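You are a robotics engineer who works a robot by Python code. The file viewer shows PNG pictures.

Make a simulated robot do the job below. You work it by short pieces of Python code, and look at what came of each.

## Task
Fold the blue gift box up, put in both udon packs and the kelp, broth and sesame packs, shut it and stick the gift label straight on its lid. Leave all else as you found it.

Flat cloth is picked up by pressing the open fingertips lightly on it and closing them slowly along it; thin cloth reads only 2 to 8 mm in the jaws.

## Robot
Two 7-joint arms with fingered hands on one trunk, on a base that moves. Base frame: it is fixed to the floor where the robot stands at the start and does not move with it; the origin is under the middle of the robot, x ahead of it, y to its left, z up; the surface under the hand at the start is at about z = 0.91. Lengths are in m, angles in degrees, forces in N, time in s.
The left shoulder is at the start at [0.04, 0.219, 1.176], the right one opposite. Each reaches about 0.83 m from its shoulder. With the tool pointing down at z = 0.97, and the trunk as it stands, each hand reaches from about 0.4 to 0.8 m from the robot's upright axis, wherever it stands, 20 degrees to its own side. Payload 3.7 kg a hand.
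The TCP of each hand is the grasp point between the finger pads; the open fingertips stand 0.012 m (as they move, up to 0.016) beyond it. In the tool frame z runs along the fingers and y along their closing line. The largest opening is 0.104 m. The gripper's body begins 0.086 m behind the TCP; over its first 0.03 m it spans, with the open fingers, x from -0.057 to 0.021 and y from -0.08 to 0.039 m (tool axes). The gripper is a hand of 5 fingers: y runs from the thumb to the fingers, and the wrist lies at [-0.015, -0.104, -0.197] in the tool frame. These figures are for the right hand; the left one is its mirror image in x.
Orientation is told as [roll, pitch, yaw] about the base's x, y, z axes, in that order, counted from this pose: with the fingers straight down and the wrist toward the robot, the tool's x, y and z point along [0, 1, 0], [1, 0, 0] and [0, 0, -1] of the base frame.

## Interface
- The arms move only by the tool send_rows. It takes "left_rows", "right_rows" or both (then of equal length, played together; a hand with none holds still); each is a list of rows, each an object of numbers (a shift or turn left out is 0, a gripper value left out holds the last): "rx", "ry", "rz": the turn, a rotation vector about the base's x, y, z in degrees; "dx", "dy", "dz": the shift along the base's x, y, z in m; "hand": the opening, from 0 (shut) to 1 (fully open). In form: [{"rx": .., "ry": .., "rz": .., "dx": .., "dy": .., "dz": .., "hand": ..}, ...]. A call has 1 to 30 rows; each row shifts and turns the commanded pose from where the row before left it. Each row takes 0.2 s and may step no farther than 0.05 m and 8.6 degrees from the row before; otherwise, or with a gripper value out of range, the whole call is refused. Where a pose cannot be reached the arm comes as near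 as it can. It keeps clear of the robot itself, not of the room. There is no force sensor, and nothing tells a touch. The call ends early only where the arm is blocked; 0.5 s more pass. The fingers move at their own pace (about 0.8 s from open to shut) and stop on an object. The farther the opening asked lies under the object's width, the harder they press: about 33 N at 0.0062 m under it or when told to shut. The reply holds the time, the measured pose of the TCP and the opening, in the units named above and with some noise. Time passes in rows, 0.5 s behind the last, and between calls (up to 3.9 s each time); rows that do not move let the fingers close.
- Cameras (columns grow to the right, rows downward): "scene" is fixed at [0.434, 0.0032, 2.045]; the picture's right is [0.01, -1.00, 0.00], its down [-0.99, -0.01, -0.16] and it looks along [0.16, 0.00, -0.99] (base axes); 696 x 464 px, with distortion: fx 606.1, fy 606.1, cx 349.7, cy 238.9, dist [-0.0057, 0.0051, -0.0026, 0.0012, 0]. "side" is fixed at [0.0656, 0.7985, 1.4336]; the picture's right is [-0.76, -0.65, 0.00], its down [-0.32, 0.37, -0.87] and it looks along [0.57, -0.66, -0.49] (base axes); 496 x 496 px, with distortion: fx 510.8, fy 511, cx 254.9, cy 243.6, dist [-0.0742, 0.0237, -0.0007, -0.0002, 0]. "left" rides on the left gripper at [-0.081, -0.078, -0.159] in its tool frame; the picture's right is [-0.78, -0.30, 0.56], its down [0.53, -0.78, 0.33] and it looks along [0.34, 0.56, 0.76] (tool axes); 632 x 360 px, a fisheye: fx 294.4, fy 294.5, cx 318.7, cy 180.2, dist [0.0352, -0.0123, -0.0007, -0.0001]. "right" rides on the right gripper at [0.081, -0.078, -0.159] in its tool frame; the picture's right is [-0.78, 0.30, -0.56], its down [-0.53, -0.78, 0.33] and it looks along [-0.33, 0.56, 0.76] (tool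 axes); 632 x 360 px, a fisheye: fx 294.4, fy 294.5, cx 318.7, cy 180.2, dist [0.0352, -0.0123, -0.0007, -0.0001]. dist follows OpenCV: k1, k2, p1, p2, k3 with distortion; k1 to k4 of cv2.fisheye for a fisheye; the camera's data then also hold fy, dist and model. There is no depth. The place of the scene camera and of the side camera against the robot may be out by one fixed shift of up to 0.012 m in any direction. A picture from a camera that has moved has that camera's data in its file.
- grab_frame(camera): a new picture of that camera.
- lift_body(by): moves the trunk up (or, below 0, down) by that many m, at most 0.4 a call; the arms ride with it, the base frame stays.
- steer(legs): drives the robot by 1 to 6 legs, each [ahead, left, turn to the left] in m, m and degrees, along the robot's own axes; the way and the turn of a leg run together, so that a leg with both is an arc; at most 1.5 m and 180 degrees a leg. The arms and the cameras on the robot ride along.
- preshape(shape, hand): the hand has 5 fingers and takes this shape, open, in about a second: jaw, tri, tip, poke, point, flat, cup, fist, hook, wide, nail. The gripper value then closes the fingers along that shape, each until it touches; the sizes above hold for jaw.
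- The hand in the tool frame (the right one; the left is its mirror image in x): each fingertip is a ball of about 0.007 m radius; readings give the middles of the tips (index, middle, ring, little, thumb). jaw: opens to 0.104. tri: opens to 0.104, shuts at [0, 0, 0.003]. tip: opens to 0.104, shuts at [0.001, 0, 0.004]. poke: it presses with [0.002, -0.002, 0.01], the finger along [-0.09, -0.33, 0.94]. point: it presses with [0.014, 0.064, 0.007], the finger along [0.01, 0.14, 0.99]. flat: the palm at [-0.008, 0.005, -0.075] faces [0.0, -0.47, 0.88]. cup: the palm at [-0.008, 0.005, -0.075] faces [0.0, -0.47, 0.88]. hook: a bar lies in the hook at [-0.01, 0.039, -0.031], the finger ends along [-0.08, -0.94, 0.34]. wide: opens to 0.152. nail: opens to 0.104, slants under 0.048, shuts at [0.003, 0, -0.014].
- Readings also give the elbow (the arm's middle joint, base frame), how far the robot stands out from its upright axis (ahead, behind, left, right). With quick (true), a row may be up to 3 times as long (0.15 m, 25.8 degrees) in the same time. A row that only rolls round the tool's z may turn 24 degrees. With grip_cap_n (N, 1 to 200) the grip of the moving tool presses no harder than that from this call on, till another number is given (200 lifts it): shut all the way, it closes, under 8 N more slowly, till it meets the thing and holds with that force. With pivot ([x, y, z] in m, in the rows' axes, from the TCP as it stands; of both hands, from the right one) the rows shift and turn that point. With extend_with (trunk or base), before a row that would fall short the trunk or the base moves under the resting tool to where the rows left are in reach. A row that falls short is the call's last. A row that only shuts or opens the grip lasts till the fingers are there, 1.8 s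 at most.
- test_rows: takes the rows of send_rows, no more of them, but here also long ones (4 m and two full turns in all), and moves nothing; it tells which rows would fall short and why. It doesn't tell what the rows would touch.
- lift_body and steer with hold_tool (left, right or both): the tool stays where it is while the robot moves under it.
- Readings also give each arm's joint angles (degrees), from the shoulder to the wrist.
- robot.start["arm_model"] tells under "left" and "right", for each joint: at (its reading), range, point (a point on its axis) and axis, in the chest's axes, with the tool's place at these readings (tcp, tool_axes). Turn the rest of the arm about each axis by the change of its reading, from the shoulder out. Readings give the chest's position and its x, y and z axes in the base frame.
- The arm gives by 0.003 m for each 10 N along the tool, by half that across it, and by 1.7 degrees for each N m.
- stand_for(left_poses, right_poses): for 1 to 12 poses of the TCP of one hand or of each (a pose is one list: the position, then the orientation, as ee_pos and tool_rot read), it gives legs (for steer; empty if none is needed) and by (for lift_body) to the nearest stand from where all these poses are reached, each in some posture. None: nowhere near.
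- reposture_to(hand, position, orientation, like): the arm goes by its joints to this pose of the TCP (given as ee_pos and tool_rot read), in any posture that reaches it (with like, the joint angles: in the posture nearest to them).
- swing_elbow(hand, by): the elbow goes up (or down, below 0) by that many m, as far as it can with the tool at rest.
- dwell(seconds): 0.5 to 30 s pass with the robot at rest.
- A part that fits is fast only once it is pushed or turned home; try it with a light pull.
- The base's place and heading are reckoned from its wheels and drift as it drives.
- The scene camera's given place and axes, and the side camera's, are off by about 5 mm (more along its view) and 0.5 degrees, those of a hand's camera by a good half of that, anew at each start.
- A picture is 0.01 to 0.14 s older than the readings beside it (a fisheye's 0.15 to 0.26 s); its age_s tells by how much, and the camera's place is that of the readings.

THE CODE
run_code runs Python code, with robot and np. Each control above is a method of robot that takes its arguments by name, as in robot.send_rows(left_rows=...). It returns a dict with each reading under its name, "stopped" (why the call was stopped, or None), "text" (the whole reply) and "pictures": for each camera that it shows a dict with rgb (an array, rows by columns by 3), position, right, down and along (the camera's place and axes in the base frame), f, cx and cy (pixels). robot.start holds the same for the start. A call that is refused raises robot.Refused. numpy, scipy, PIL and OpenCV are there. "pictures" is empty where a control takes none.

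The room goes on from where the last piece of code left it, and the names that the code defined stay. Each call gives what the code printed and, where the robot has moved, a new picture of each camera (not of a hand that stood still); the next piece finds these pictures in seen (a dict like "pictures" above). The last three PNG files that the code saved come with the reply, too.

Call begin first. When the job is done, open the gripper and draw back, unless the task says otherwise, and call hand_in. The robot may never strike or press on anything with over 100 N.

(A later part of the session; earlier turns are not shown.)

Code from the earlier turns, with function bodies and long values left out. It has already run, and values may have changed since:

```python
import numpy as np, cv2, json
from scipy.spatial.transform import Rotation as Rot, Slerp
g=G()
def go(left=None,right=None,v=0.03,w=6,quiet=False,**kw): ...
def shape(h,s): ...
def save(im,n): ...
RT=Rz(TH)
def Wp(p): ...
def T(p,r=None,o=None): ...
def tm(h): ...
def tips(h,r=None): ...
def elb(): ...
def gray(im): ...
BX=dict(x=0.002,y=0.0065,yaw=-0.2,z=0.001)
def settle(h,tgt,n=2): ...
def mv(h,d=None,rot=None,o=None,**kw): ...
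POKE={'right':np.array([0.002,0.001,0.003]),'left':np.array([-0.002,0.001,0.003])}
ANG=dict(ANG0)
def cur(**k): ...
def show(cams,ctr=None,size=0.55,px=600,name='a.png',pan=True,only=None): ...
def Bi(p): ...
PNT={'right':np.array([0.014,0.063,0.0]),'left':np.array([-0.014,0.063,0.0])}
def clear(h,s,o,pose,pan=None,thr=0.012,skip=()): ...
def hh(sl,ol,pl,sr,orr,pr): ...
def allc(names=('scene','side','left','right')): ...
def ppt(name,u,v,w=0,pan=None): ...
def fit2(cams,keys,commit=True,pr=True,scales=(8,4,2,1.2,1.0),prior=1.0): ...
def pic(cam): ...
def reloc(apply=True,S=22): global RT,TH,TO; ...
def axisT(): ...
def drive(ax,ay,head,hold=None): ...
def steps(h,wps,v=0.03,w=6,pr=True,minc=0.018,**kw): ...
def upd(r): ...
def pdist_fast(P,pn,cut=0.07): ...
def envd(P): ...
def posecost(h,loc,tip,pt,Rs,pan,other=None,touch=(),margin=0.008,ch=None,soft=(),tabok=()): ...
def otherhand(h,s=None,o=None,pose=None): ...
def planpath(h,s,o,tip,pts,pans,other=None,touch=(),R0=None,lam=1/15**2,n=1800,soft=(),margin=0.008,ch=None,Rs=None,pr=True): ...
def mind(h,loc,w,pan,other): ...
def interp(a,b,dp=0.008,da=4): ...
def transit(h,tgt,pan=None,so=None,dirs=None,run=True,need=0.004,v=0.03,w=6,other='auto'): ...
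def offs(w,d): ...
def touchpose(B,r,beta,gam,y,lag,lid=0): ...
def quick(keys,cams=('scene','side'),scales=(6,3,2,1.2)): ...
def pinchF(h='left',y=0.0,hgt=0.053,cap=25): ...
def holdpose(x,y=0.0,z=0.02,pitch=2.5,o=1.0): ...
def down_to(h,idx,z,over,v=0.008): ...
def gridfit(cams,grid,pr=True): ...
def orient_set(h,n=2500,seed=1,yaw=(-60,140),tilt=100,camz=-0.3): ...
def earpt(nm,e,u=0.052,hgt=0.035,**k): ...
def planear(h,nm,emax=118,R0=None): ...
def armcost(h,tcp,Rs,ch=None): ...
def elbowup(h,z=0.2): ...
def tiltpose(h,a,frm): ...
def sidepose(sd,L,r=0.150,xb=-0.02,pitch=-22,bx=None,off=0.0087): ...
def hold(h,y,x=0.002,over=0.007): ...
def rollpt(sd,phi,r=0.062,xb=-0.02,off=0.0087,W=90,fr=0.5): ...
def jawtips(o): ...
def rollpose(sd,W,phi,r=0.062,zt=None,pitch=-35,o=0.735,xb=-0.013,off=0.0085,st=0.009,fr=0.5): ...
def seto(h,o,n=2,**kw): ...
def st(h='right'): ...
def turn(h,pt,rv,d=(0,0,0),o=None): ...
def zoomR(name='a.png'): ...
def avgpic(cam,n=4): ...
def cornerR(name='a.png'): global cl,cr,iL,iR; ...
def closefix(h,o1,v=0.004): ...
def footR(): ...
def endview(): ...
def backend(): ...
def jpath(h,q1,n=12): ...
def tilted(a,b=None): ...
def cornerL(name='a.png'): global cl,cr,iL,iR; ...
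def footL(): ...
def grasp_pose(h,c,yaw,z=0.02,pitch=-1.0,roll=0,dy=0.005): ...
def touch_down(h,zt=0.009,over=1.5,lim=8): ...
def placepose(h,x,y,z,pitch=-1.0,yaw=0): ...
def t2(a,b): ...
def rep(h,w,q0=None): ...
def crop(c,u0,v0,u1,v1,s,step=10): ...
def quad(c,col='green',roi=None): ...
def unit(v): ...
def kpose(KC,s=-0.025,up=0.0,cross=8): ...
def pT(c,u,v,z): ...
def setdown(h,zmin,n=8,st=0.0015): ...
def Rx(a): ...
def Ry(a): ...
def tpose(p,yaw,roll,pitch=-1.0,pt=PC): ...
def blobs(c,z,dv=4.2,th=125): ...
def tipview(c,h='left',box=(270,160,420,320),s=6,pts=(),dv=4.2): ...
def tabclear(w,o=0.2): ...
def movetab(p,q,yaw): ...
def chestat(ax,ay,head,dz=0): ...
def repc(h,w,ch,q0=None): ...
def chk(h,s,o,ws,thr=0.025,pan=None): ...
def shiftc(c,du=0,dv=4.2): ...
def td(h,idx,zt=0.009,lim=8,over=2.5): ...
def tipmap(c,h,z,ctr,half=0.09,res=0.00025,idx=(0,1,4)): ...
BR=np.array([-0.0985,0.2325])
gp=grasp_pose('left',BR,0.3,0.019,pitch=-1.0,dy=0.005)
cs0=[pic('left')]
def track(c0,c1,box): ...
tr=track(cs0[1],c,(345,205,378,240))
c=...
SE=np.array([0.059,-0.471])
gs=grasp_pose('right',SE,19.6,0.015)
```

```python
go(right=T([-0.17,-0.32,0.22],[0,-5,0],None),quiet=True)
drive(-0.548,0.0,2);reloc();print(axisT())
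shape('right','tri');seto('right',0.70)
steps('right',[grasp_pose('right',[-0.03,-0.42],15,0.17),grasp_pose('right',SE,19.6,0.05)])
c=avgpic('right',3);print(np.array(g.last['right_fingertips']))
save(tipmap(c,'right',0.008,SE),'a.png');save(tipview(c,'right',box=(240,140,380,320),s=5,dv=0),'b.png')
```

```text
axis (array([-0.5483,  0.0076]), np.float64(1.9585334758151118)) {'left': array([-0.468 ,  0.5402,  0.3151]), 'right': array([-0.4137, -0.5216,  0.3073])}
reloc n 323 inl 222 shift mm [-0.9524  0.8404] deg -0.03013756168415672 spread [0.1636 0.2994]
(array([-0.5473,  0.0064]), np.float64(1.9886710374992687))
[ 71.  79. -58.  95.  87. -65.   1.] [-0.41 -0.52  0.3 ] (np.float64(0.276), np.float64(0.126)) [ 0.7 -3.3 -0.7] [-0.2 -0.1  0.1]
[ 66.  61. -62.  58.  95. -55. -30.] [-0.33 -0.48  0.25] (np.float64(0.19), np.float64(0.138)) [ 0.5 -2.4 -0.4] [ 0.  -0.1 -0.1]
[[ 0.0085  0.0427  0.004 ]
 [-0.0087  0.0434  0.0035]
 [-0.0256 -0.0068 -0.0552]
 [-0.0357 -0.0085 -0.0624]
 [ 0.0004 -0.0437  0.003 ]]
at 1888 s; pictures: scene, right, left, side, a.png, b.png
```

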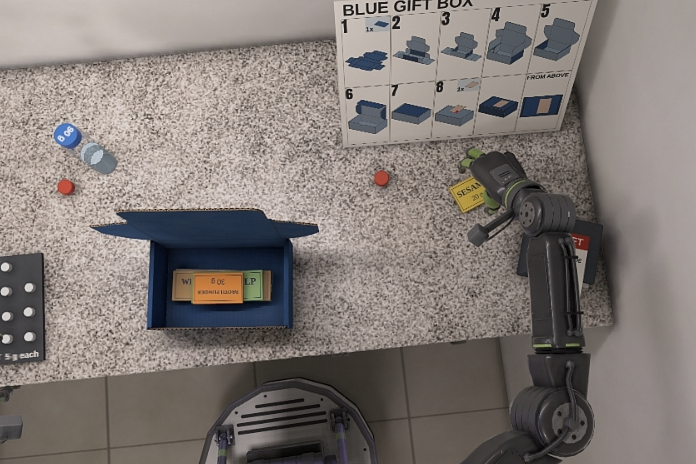

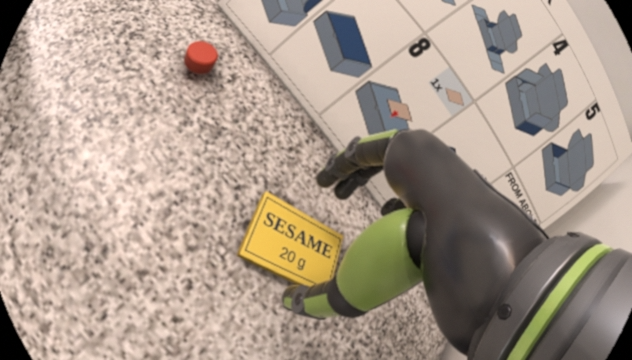

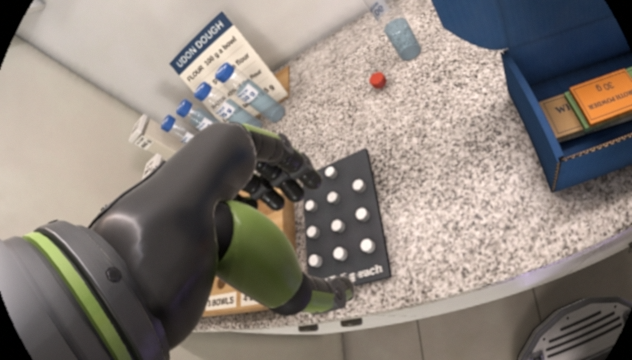

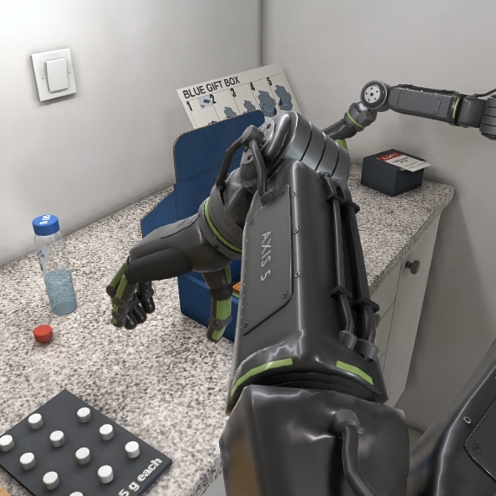

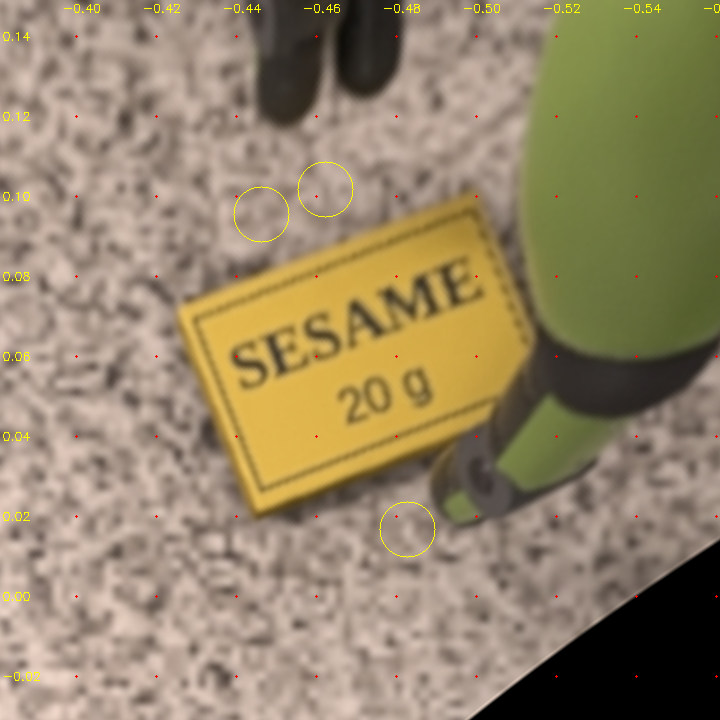

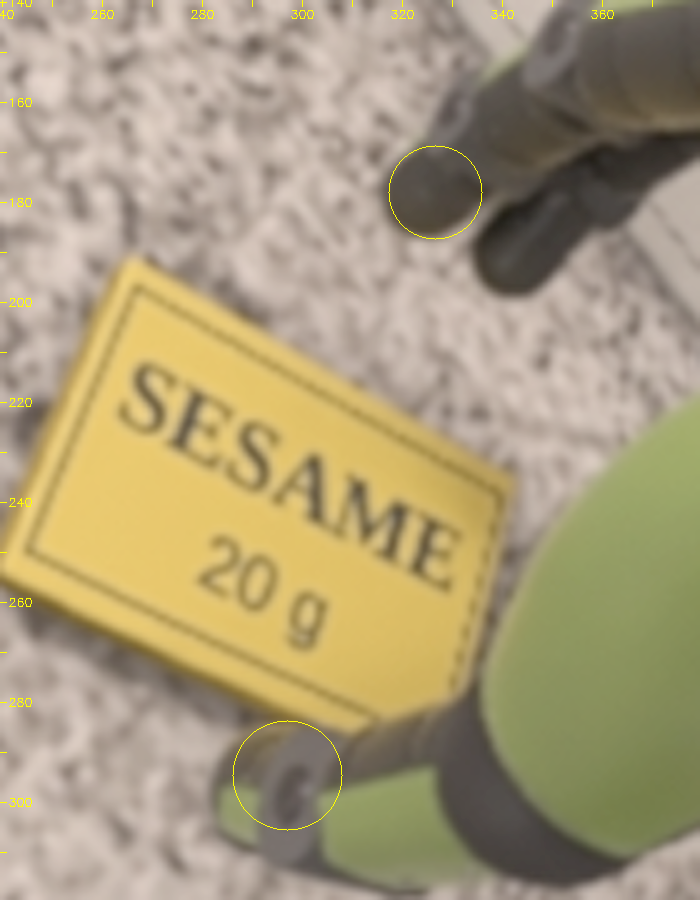

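```python
SE=np.array([0.0617,-0.4725])
seto('right',0.61)
gp=grasp_pose('right',SE,21.2,0.019,pitch=-0.6,dy=0.0)
go(right=gp,v=0.012,quiet=True);settle('right',gp);print(tips('right')[[0,1,4]].round(4))
td('right',[0,1,4],over=3.0)
seto('right',0.3,n=7,grip_cap_n=2.5);print(g.last['right_gripper_width'],tips('right')[[0,1,4]].round(4))
cs0=[pic('right')]
mv('right',[0,0,0.010],v=0.004,quiet=True);cs0.append(pic('right'));print(g.last['right_gripper_width'],tips('right')[[0,1,4]].round(4))
upd(robot.dwell(seconds=2.5));cs0.append(pic('right'))
TRB=(262,195,300,235)
for c in cs0[1:]: print(track(cs0[0],c,TRB))
save(np.hstack([crop(c,220,150,360,300,2.5) for c in cs0]),'a.png')
```

```text
[[ 0.0949 -0.4506  0.0156]
 [ 0.1022 -0.4669  0.0162]
 [ 0.025  -0.4868  0.0158]]
[0.0129 0.0135 0.0131] -1.2
[0.0124 0.013  0.0126] -0.2
[0.0102 0.0108 0.0104] -0.9
[0.0098 0.0104 0.01  ] 0.2
[0.008  0.0086 0.0083] -0.1
[0.0078 0.0084 0.0087] 1.5
[0.0075 0.008  0.0095] 2.6
[0.0082 0.0087 0.0092] 4.6
0.0501 [[ 0.0875 -0.4515  0.0084]
 [ 0.0923 -0.4681  0.008 ]
 [ 0.0276 -0.4838  0.0085]]
0.0502 [[ 0.0864 -0.4533  0.0134]
 [ 0.0912 -0.47    0.013 ]
 [ 0.0265 -0.4857  0.0135]]
(-0.4, -0.6, 0.98)
(-0.4, 0.0, 0.99)
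at 1901 s; pictures: scene, right, side, a.png
```

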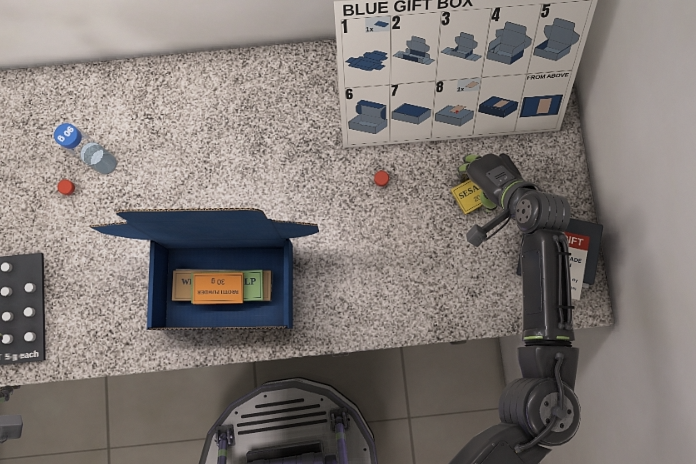

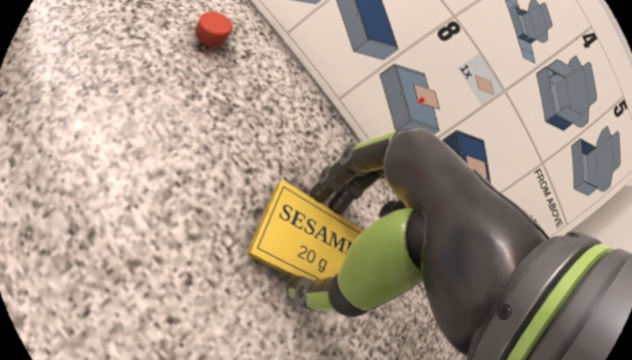

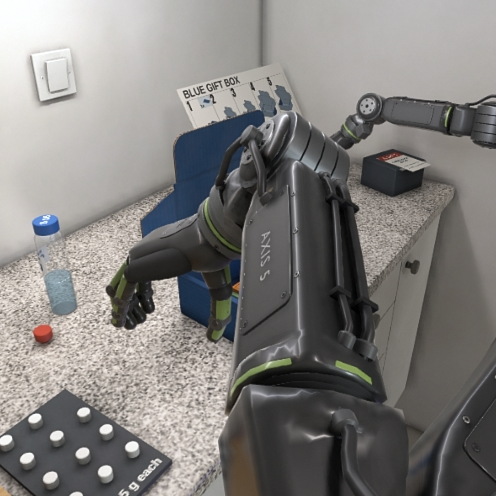

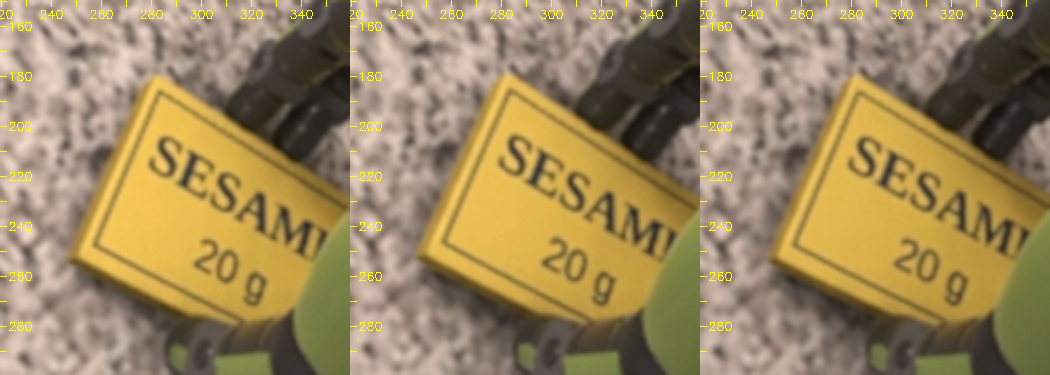

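```python
low=[T([0.03,-0.44,0.028],[0,-0.6,18],None),T([-0.07,-0.31,0.028],[0,-0.6,5],None),T([-0.105,-0.205,0.028],[0,-0.6,-4],None)]
hi=[T([-0.108,-0.195,0.112],[0,-0.6,-4.7],None),placepose('right',-0.018,-0.06,0.115,-0.6),placepose('right',-0.006,-0.005,0.095,-0.6),placepose('right',-0.002,0.006,0.064,-0.6)]
chk('right','tri',0.5,low+hi,pan=cur(),thr=0.02)
go(right=low,v=0.014,w=3,quiet=True)
c=pic('right');tr=track(cs0[0],c,TRB);print(tr,g.last['right_gripper_width'],elb())
if tr[2]>0.8 and np.hypot(tr[0],tr[1])<2:
    go(right=hi[:1],v=0.012,quiet=True);c=pic('right');tr=track(cs0[0],c,TRB);print(tr)
    if tr[2]>0.8 and np.hypot(tr[0],tr[1])<2.5:
        go(right=hi[1:],v=0.015);c=pic('right');print(track(cs0[0],c,TRB),tips('right')[[0,1,4]].round(4))
    else: go(right=low[-1],v=0.025)
save(crop(c,160,100,440,340,3),'a.png')
```

```text
(array([ 60.,  66., -63.,  71.,  90., -50., -17.]), 0.0, 'E', array([-0.359, -0.492,  0.249]), 'W', array([-0.067, -0.487,  0.224]), {})
(array([ 55.,  75., -68., 116.,  51., -55.,  47.]), 0.0, 'E', array([-0.404, -0.513,  0.263]), 'W', array([-0.175, -0.334,  0.224]), {})
(array([ 55.,  60., -69., 129.,  35., -80.,  73.]), 0.0, 'E', array([-0.344, -0.475,  0.219]), 'W', array([-0.212, -0.212,  0.224]), {})
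(array([ 65.,  58., -63., 132.,  48., -93.,  72.]), 0.0, 'E', array([-0.32 , -0.468,  0.245]), 'W', array([-0.215, -0.201,  0.308]), {})
(array([  71.,   28.,  -69.,  121.,   41., -107.,   83.]), 0.0, 'E', array([-0.22 , -0.337,  0.224]), 'W', array([-0.202, -0.057,  0.311]), {})
(array([  71.,   19.,  -73.,  111.,   37., -105.,   84.]), 0.0001, 'E', array([-0.205, -0.286,  0.216]), 'W', array([-0.185, -0.003,  0.291]), {})
(array([  68.,   17.,  -76.,  108.,   34., -102.,   85.]), 0.0, 'E', array([-0.208, -0.279,  0.203]), 'W', array([-0.18 ,  0.007,  0.26 ]), {})
{'table': (9, 'mid3:9', array([ 0.06, -0.46,  0.02])), 'lid': (17, 'mid2:17', array([-0.07,  0.01,  0.06]))}
every row is in reach
right fingertips at the last pose, as now bent (base frame): [[0.558, 0.257, 0.969], [0.558, 0.24, 0.969], [0.523, 0.222, 1.033], [0.523, 0.211, 1.039], [0.491, 0.246, 0.97]]
(-0.4, -0.2, 0.92) 0.0509 {'left': array([-0.4666,  0.5369,  0.3154]), 'right': array([-0.3471, -0.475 ,  0.22  ])}
(-0.6, -0.2, 0.93)
right pos [0.5291 0.2487 0.9736] rot [-0.1, -0.5, 1.9] err mm [ 0.6 -0.4 -0.4] [-0.1  0.1  0. ] w 0.0509
(-0.2, 0.0, 0.96) [[-0.0425  0.0191  0.0601]
 [-0.0455  0.002   0.0597]
 [-0.1112  0.0162  0.0597]]
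at 1913 s; pictures: scene, right, side, a.png
```

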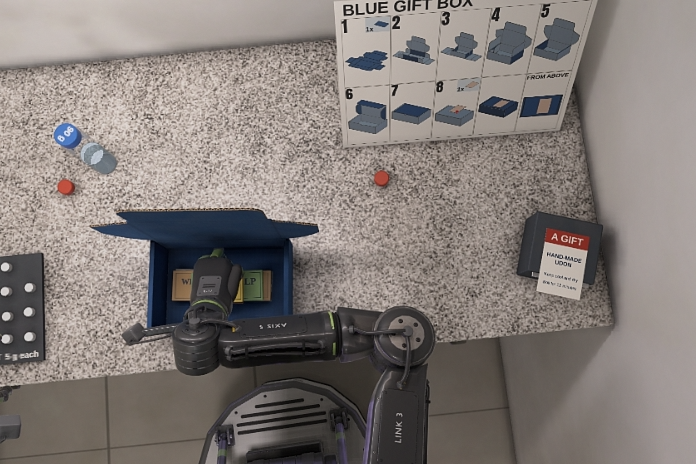

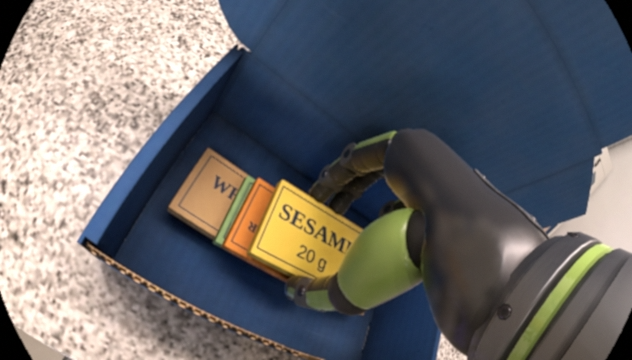

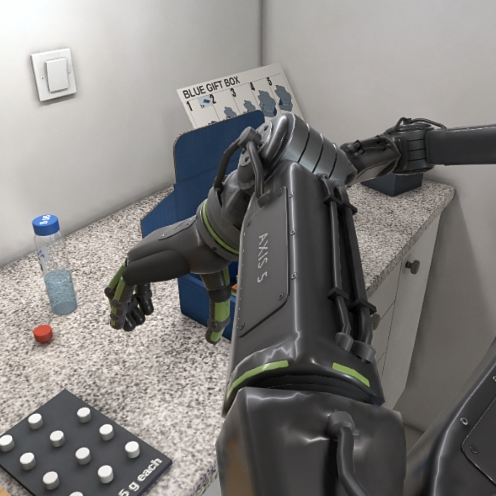

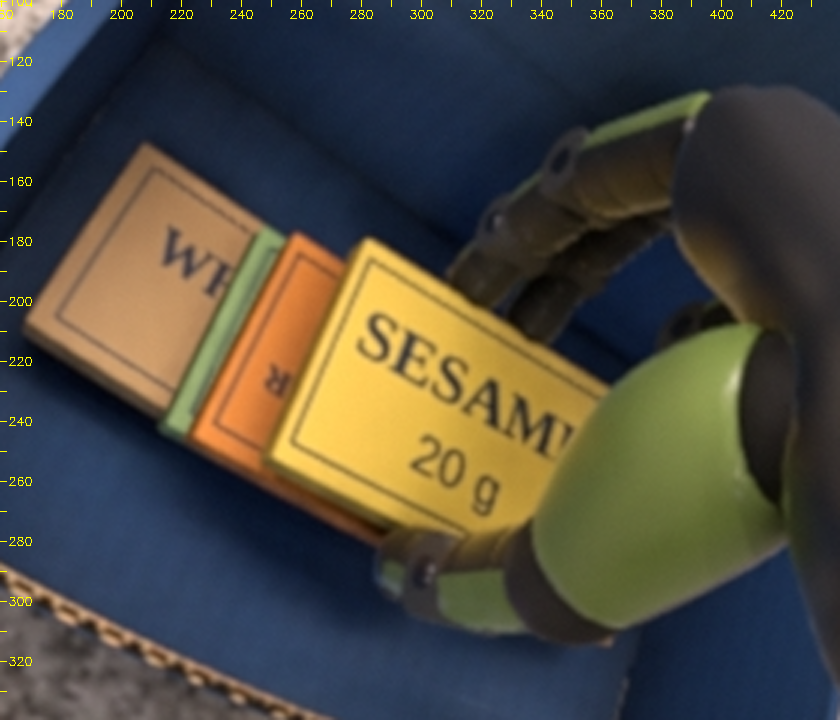

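```python
setdown('right',0.0525,n=6)
seto('right',0.63,n=3,grip_cap_n=200)
go(right=[placepose('right',-0.005,0.006,0.095),placepose('right',-0.028,-0.01,0.135)],v=0.015)
steps('right',[T([-0.135,-0.14,0.16],[0,0,-4],None),T([-0.14,-0.25,0.20],[0,-10,10],None)],pr=False)
steps('left',[T([-0.14,0.26,0.20],[0,-10,-15],None)],pr=False)
seto('left',0.6,grip_cap_n=200)
cams=allc(('scene','side','left','right'));fit2(cams,['x','y','yaw','F','B','lid','tuck','DL','DR']);show(cams,ctr=(BX['x'],BX['y'],0.12))
print(BX,ANG)
```

```text
[0.0591 0.0587 0.0587] 0.5
[0.0577 0.0573 0.0573] 0.6
[0.0541 0.0537 0.0537] -1.5
[0.0533 0.0529 0.0529] -0.8
[0.0531 0.0527 0.0527] 0.5
[0.0515 0.0511 0.0505] 0.4
right pos [0.5031 0.2306 1.0448] rot [-0.1, -1.1, 1.8] err mm [ 0.1 -1.7 -0.2] [-0.1 -0.1 -0.1] w 0.0688
fit {'x': -0.0772, 'y': 0.0088, 'yaw': -5.4, 'F': 95.2, 'B': 83.5, 'lid': 6.8, 'tuck': 1.9, 'DL': 3.7, 'DR': 5.1} inl [0.5, 1.0, 0.65, 0.55]
{'x': -0.07722953162205382, 'y': 0.008795318981278201, 'yaw': -5.352358501924824, 'z': 0.001, 'pitch': 0, 'roll': 0} {'F': 95.20531555657635, 'B': 83.4722147423846, 'L': 90.95245713899669, 'R': 87.89032906828659, 'Ls': 88, 'Rs': 88, 'Li': 92, 'Ri': 92, 'FL': 88.6963413776052, 'FR': 95.0068199012961, 'BL': 89.68572188903343, 'BR': 87.90459567319468, 'lid': 6.8480483432660835, 'tuck': 1.9152151144004415, 'DL': 3.746425685654475, 'DR': 5.1311322799709}
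at 1926 s; pictures: scene, right, left, side, a.png
```

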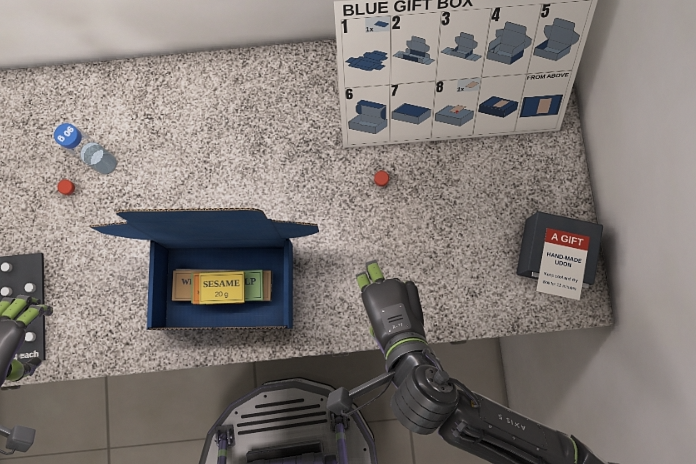

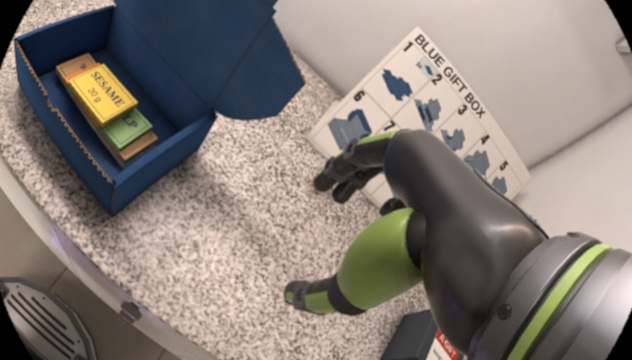

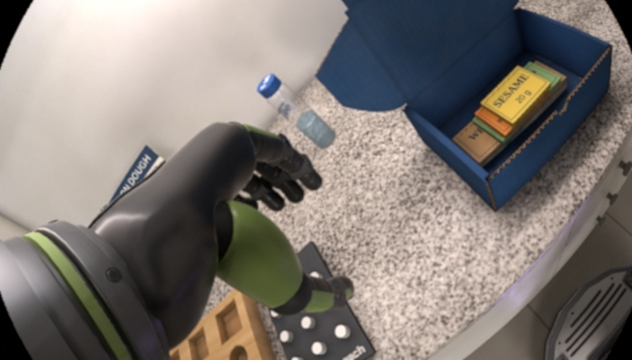

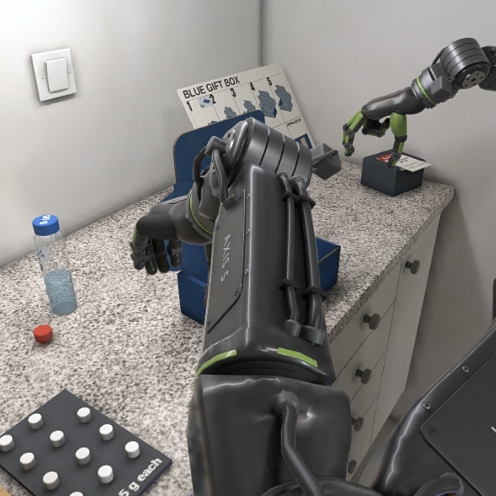

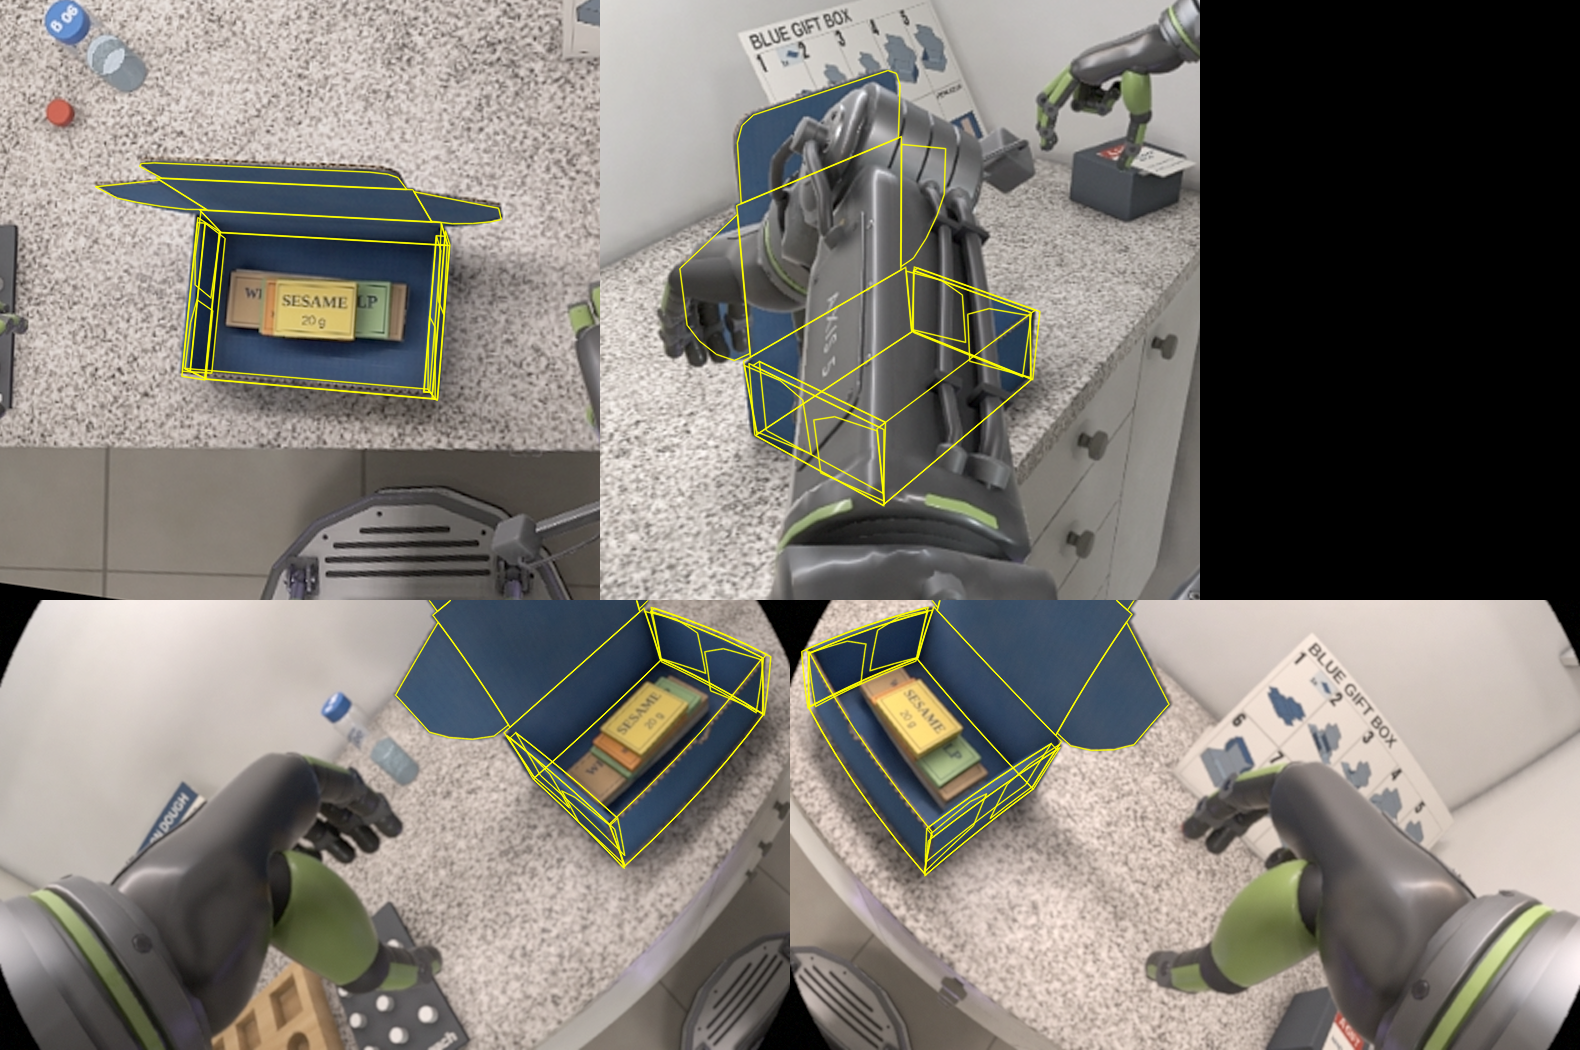

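```python
BX.update(x=-0.0716,y=0.0075,yaw=-4.7);ANG.update(F=91,B=89.2,lid=0.5,tuck=2.5,DL=1,DR=3)
cc=avgpic('scene',4);save(cv2.resize(cc['rgb'][0:150,330:605],None,fx=5,fy=5,interpolation=cv2.INTER_CUBIC),'a.png')
```

```text
at 1926 s; pictures: a.png
```

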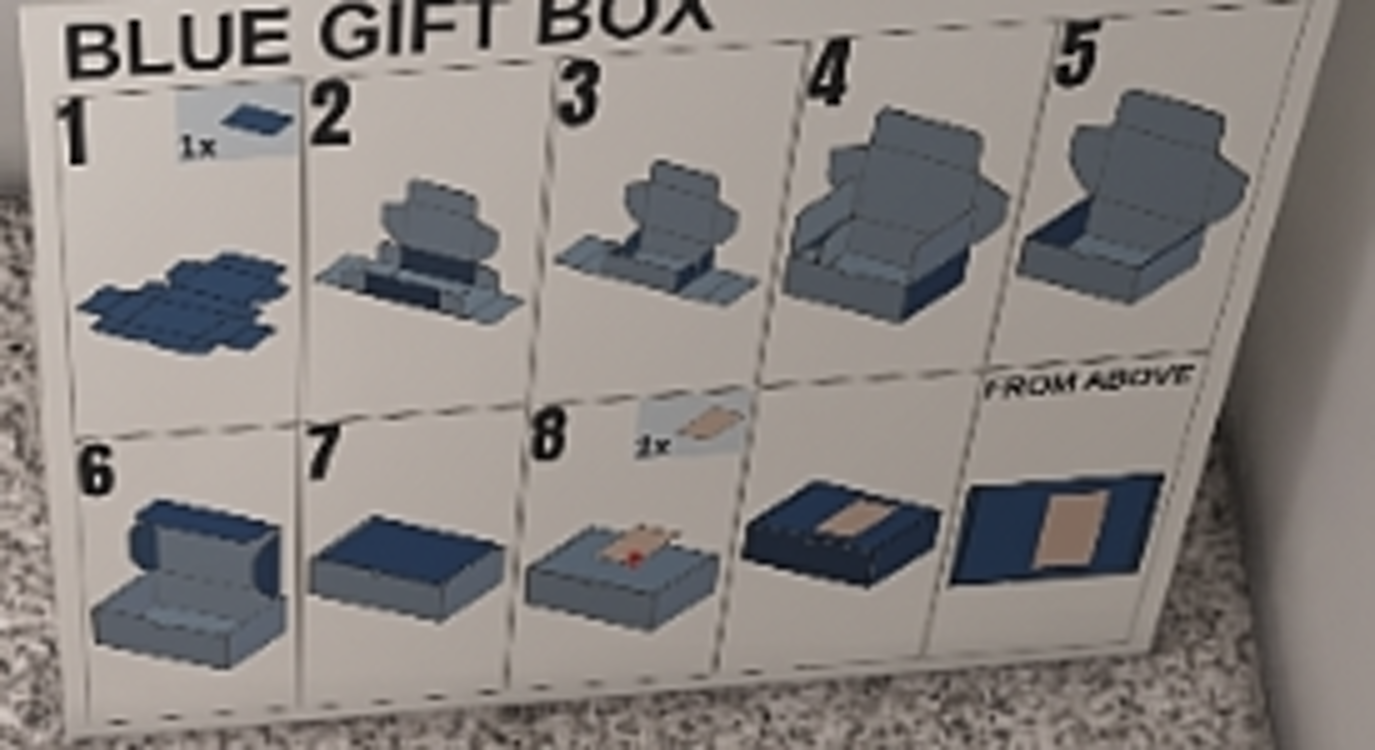

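```python
print(POKE,PNT)
cams=allc(('scene','left','right'));fit2(cams,['x','y','yaw','lid','tuck','DL','DR'])
print(Bi(ppt('DR',0.055,0.105,0.01)),Bi(ppt('DL',0.055,-0.105,0.01)),Bi(ppt('tuck',0.05,0.02,0.01)))
pl=tpose(ppt('tuck',0.045,0.01,0),BX['yaw'],-15,pitch=0,pt=np.array([0,0,0.0035]))
print(repc('left',pl,None),clear('left','jaw',0.3,pl,cur(),0.02))
```

```text
{'right': array([0.002, 0.001, 0.003]), 'left': array([-0.002,  0.001,  0.003])} {'right': array([0.014, 0.063, 0.   ]), 'left': array([-0.014,  0.063,  0.   ])}
fit {'x': -0.0713, 'y': 0.0083, 'yaw': -5.4, 'lid': 1.0, 'tuck': 0.9, 'DL': 2.1, 'DR': 3.8} inl [0.52, 0.64, 0.58]
[ 0.0641 -0.1642  0.1845] [0.0658 0.1646 0.1846] [0.0667 0.02   0.2784]
(array([ 93.,  19., -65.,  87.,  66., -85.,  62.]), 0.0, 'E', array([-0.214,  0.322,  0.337]), 'W', array([-0.092,  0.087,  0.464]), {}) {'tuck': 'mid3:14 idx3:14 ring3:15'}
at 1926 s; pictures: none, as the robot has not moved
```

```python
TIPC=np.array([0,0,0.0035])
pl=tpose(ppt('tuck',0.042,0.015,0),BX['yaw'],-20,pitch=0,pt=TIPC)
oth=otherhand('left','jaw',0.03,pl)
ths=[-8,15,35,55,75,95,112,128]
pansR=[cur(DR=max(t,ANG['DR'])) for t in ths]
ptsR=[ppt('DR',0.048,0.103,-0.009,cur(DR=t)) for t in ths]
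wR=planpath('right','poke',1.0,POKE['right'],ptsR,pansR,oth,touch=('DR',),R0=RT.T@g.cmd['right'][1])
q=None
for w in wR:
    r=repc('right',w,None,q);q=r[0];print(r,hh('jaw',0.03,pl,'poke',1.0,w))
```

```text
[28. 16. 17.] c0.0 {}
[27. 16. 17.] c0.0 {'DR': 'idx3:1'}
[27. 14. 15.] c0.0 {'DR': 'idx3:1'}
[28. 12. 11.] c0.0 {'DR': 'idx3:1'}
[28.  9.  7.] c0.0 {'DR': 'idx3:1'}
[29.  7.  2.] c0.0 {'DR': 'idx3:1 idx2:5'}
[32.  4. -4.] c0.0 {'DR': 'idx3:1 idx2:4'}
[ 34.   2. -11.] c0.0 {'DR': 'idx3:1 idx2:3'}
(array([ 85.,  46., -70.,  80.,  97., -76.,  30.]), 0.0001, 'E', array([-0.258, -0.42 ,  0.299]), 'W', array([-0.014, -0.276,  0.374]), {}) (144, 'cam', 'cam')
(array([ 84.,  49., -70.,  86.,  97., -76.,  33.]), 0.0, 'E', array([-0.27 , -0.433,  0.299]), 'W', array([-0.034, -0.276,  0.375]), {}) (139, 'cam', 'cam')
(array([ 83.,  52., -70.,  93.,  95., -73.,  39.]), 0.0, 'E', array([-0.282, -0.445,  0.297]), 'W', array([-0.059, -0.27 ,  0.373]), {}) (131, 'cam', 'cam')
(array([ 83.,  55., -70., 101.,  91., -69.,  48.]), 0.0, 'E', array([-0.294, -0.456,  0.296]), 'W', array([-0.088, -0.26 ,  0.37 ]), {}) (122, 'cam', 'cam')
(array([ 83.,  56., -71., 108.,  85., -66.,  58.]), 0.0, 'E', array([-0.3  , -0.46 ,  0.297]), 'W', array([-0.114, -0.244,  0.365]), {}) (111, 'cam', 'cam')
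(array([ 83.,  56., -72., 113.,  77., -65.,  70.]), 0.0001, 'E', array([-0.298, -0.459,  0.297]), 'W', array([-0.134, -0.223,  0.361]), {}) (98, 'cam', 'cam')
(array([ 82.,  55., -73., 118.,  68., -64.,  83.]), 0.0001, 'E', array([-0.295, -0.456,  0.293]), 'W', array([-0.152, -0.207,  0.352]), {}) (93, 'cam', 'cam')
(array([ 81.,  53., -74., 121.,  57., -66.,  96.]), 0.0001, 'E', array([-0.288, -0.449,  0.289]), 'W', array([-0.168, -0.187,  0.342]), {}) (86, 'cam', 'cam')
at 1926 s; pictures: none, as the robot has not moved
```

```python
pl=tpose(ppt('tuck',0.042,-0.025,0),BX['yaw'],-20,pitch=0,pt=TIPC)
print([hh('jaw',0.03,pl,'poke',1.0,w) for w in wR[-2:]])
seto('left',0.4)
shape('right','poke')
steps('right',[T([-0.10,-0.30,0.22],[15,0,15],None)],pr=False)
transit('right',(wR[0][0]+RT@[0.006,0,0],wR[0][1],None),so=('poke',1.0),need=0.006)
up=(pl[0]+RT@[0,0.01,0.06],pl[1],None)
transit('left',up,so=('jaw',0.4),need=0.012)
go(left=pl,v=0.012);settle('left',pl)
print(tips('left').round(4),tips('right')[0].round(4),ptsR[0].round(4))
```

```text
[(64, 'cam', 'cam'), (61, 'cam', 'cam')]
transit right (0, 0, 0) (0, 0, 0.04) arm [0.235 0.23 ] [ 83.  45. -68.  79.  96. -77.  30.]
transit left (0, 0, 0) (0, 0, 0.04) arm [0.285 0.737] [ 94.  15. -58.  83.  66. -89.  62.]
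left pos [0.6083 0.2233 1.1851] rot [-20.1, 0.2, 1.1] err mm [0.1 1.2 1.2] [-0.1  0.2 -0.1] w 0.0402
[[ 0.0295 -0.0311  0.2733]
 [ 0.0314 -0.0164  0.2685]
 [ 0.0336  0.0006  0.2661]
 [ 0.0387  0.0179  0.2717]
 [-0.0258 -0.0203  0.2725]] [ 0.0127 -0.1569  0.182 ] [ 0.0069 -0.1561  0.1826]
at 1948 s; pictures: scene, right, left, side
```

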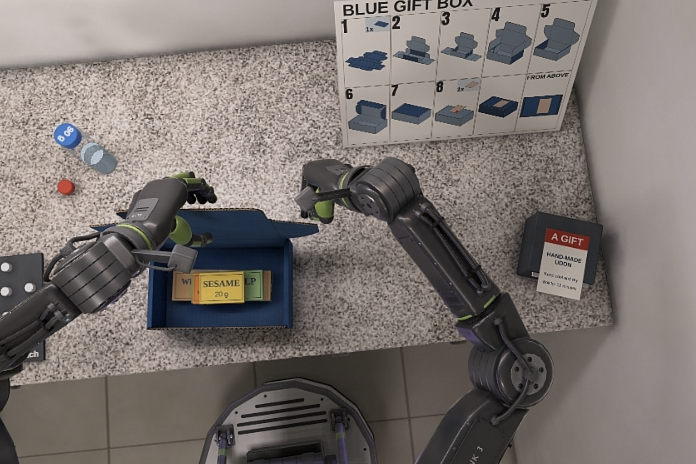

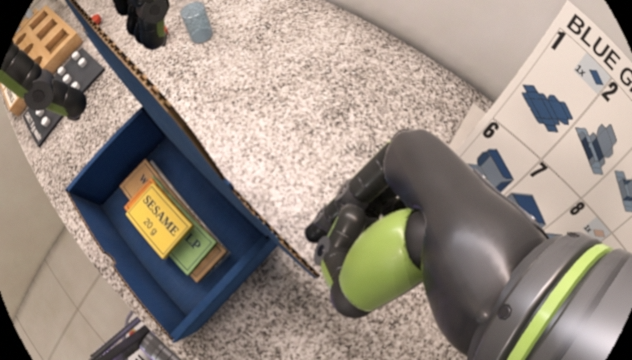

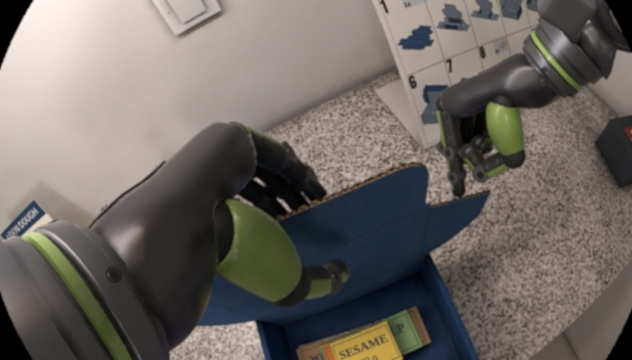

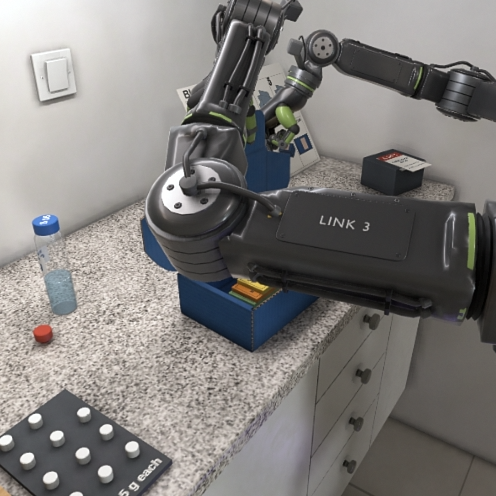

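```python
seto('left',0.0,n=5,grip_cap_n=20);print(g.last['left_gripper_width'],tips('left').round(4),tm('left'))
cams=allc(('scene','left','right'));fit2(cams,['x','y','yaw','lid','tuck','DL','DR'],commit=False)
steps('right',wR[:4],v=0.008,w=4)
print(tm('left'),tips('right')[0].round(4),ptsR[3].round(4))
ANG['DR']=55;cams=allc(('scene','left','right'));fit2(cams,['x','y','yaw','lid','tuck','DL','DR']);show(cams,ctr=(BX['x'],BX['y'],0.12))
```

```text
0.0 [[ 0.0038 -0.0302  0.2737]
 [ 0.0068 -0.0127  0.2685]
 [ 0.0075  0.0031  0.2644]
 [ 0.0099  0.023   0.2723]
 [-0.0059 -0.0223  0.2722]] (array([ 0.0031, -0.0217,  0.2753]), array([-19.9   ,  -0.2   ,  -5.4113]))
fit {'x': -0.0712, 'y': 0.0093, 'yaw': -4.7, 'lid': 2.5, 'tuck': 1.7, 'DL': -2.2, 'DR': 5.2} inl [0.22, 0.54, 0.57]
[ 82.  46. -67.  82.  96. -77.  30.] [-0.26 -0.42  0.3 ] (np.float64(0.233), np.float64(0.222)) [ 0.3 -3.1 -1.9] [-0.  -0.2  0.2]
[ 81.  49. -66.  87.  96. -76.  33.] [-0.27 -0.44  0.3 ] (np.float64(0.233), np.float64(0.21)) [ 2.2 -1.3  0.1] [ 0.2  0.1 -0.2]
[ 82.  52. -66.  94.  94. -75.  40.] [-0.28 -0.45  0.29] (np.float64(0.231), np.float64(0.198)) [ 0.3 -1.7  0.1] [-0.1 -0.   0.2]
[ 80.  55. -66. 102.  90. -71.  48.] [-0.3  -0.46  0.29] (np.float64(0.232), np.float64(0.187)) [ 1.  -2.7  0.8] [ 0.1 -0.2  0.1]
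(array([ 0.0016, -0.02  ,  0.2748]), array([-20.    ,  -0.1   ,  -5.6113])) [-0.0403 -0.1428  0.182 ] [-0.0415 -0.1401  0.1825]
fit {'x': -0.0835, 'y': 0.0149, 'yaw': -7.6, 'lid': -0.5, 'tuck': -1.3, 'DL': -1.4, 'DR': 34.0} inl [0.25, 0.69, 0.51]
at 1956 s; pictures: scene, right, left, side, a.png
```

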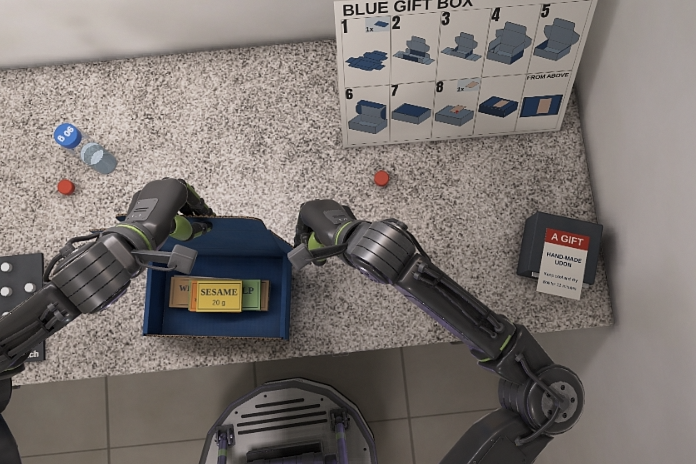

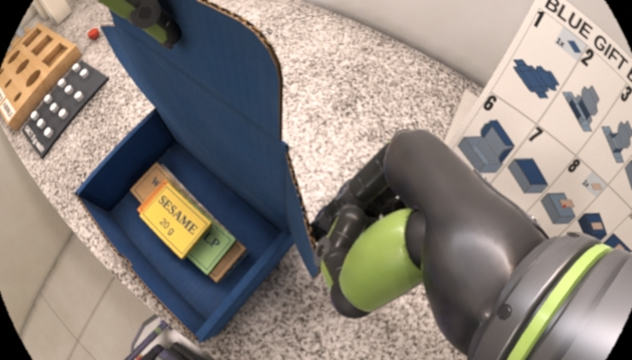

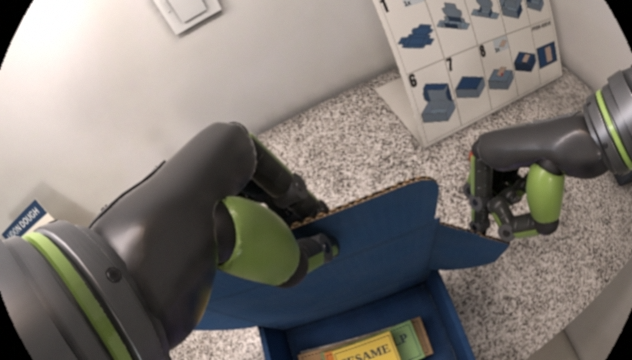

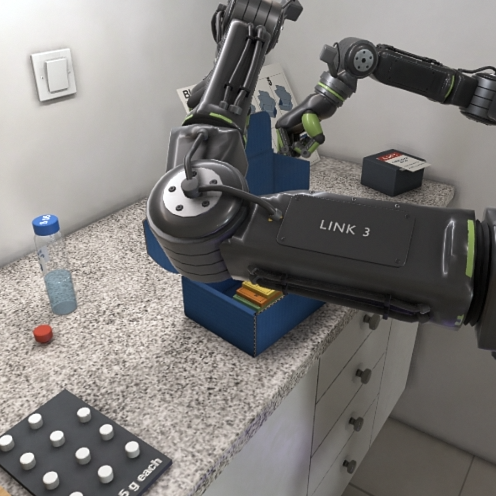

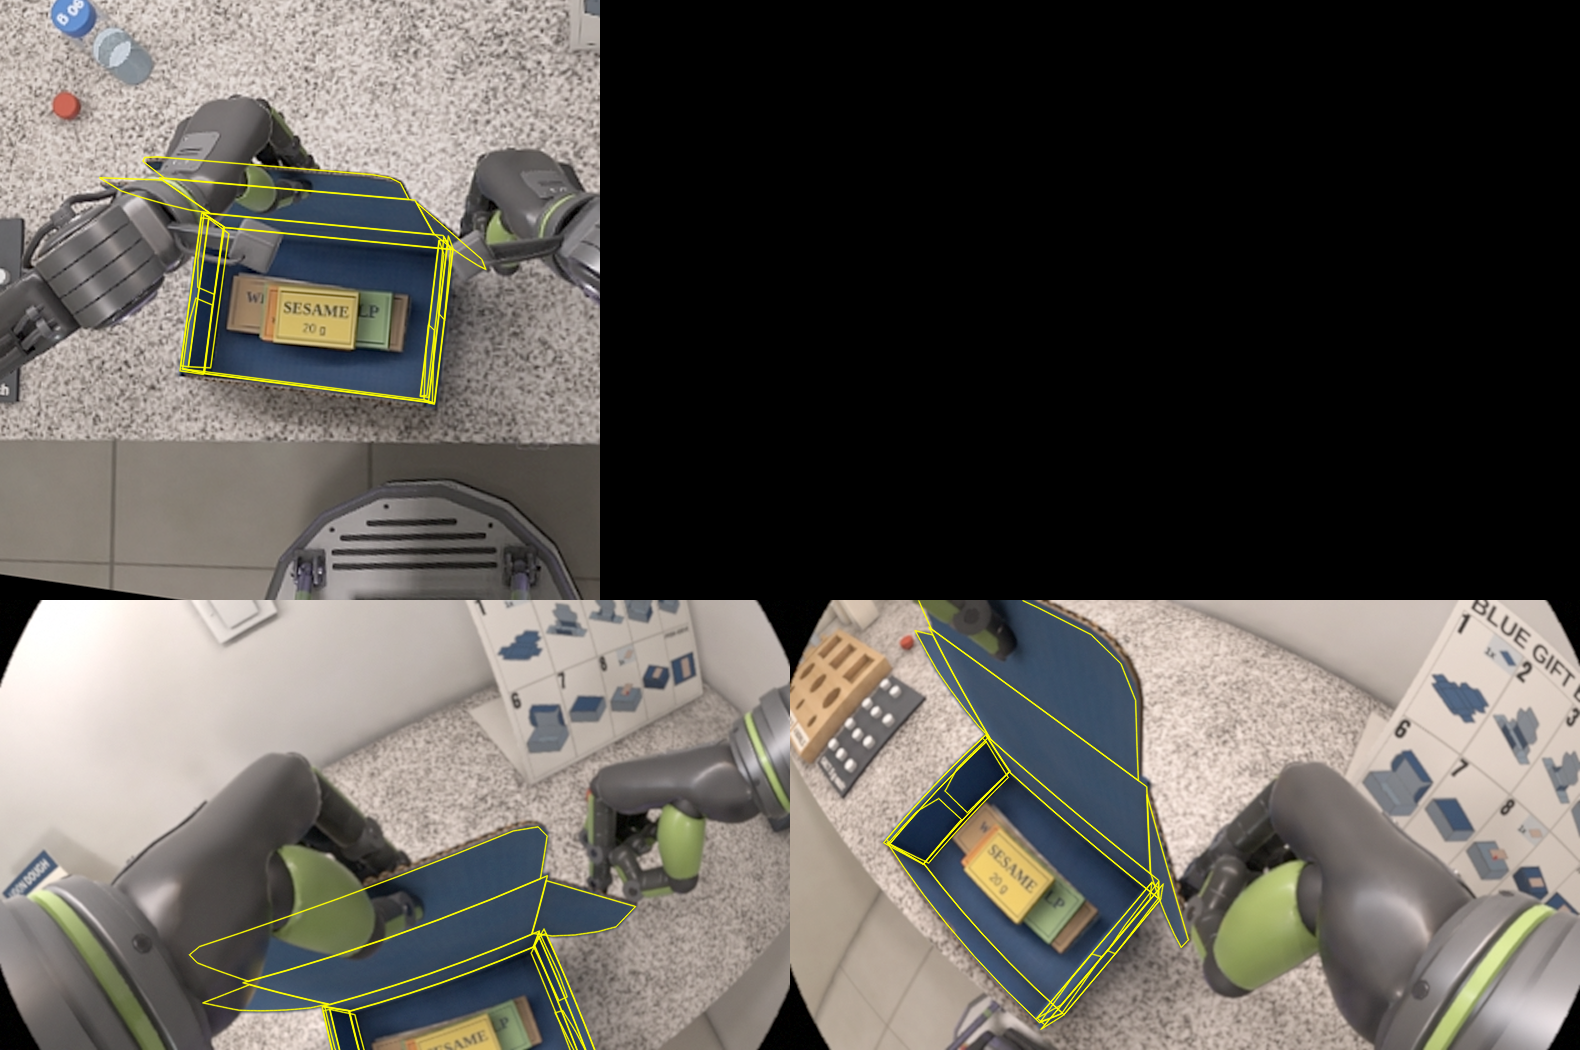

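```python
def loc_in(name,p,pan=None): return (np.linalg.inv((pan or cur())[name][0])@np.r_[p,1])[:3]
print('tip in DR',loc_in('DR',tips('right')[0]).round(4))
def refit(keys,cams=('scene','left','right'),**k):
    cams=allc(cams);fit2(cams,keys,**k);return cams
def Rat(ws,ths,t):
    i=int(np.clip(np.searchsorted(ths,t)-1,0,len(ths)-2));f=np.clip((t-ths[i])/(ths[i+1]-ths[i]),0,1)
    return Rot.from_rotvec(f*Rot.from_matrix(ws[i+1][1]@ws[i][1].T).as_rotvec()).as_matrix()@ws[i][1]
def pushflap(h,nm,ws,t,u,s,w=-0.009):
    pan=cur(**{nm:t});p=ppt(nm,u,s,w,pan);R=Rat(ws,ths,t);tp=np.array(g.last[h+'_fingertips'][0]);tp=0.5*(tp+POKE[h]) if np.linalg.norm(tp-POKE[h])<0.004 else tp
    wp=(Wp(p)-R@tp,R,None);go(**{h:wp},v=0.006,w=3,quiet=True);ANG[nm]=t-3
    cams=refit(['x','y','yaw','lid','tuck',nm],scales=(5,3,1.5,1.0));print('  tip',loc_in(nm,tips(h)[0]).round(4));return cams
mv('left',[0.002,0,-0.001],quiet=True)
for t in(48,62):
    cams=pushflap('right','DR',wR,t,0.05,0.103)
    if BX['x']<-0.10: break
show(cams,ctr=(BX['x'],BX['y'],0.12))
```

```text
tip in DR [ 0.0431  0.102  -0.0088]
fit {'x': -0.09, 'y': 0.0191, 'yaw': -10.0, 'lid': -3.2, 'tuck': -1.3, 'DR': 35.7} inl [0.25, 0.62, 0.58]
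  tip [ 0.0463  0.102  -0.0089]
fit {'x': -0.0917, 'y': 0.0224, 'yaw': -10.8, 'lid': -4.4, 'tuck': -0.9, 'DR': 55.3} inl [0.28, 0.68, 0.53]
  tip [ 0.0543  0.1024 -0.0076]
at 1959 s; pictures: scene, right, side, a.png
```

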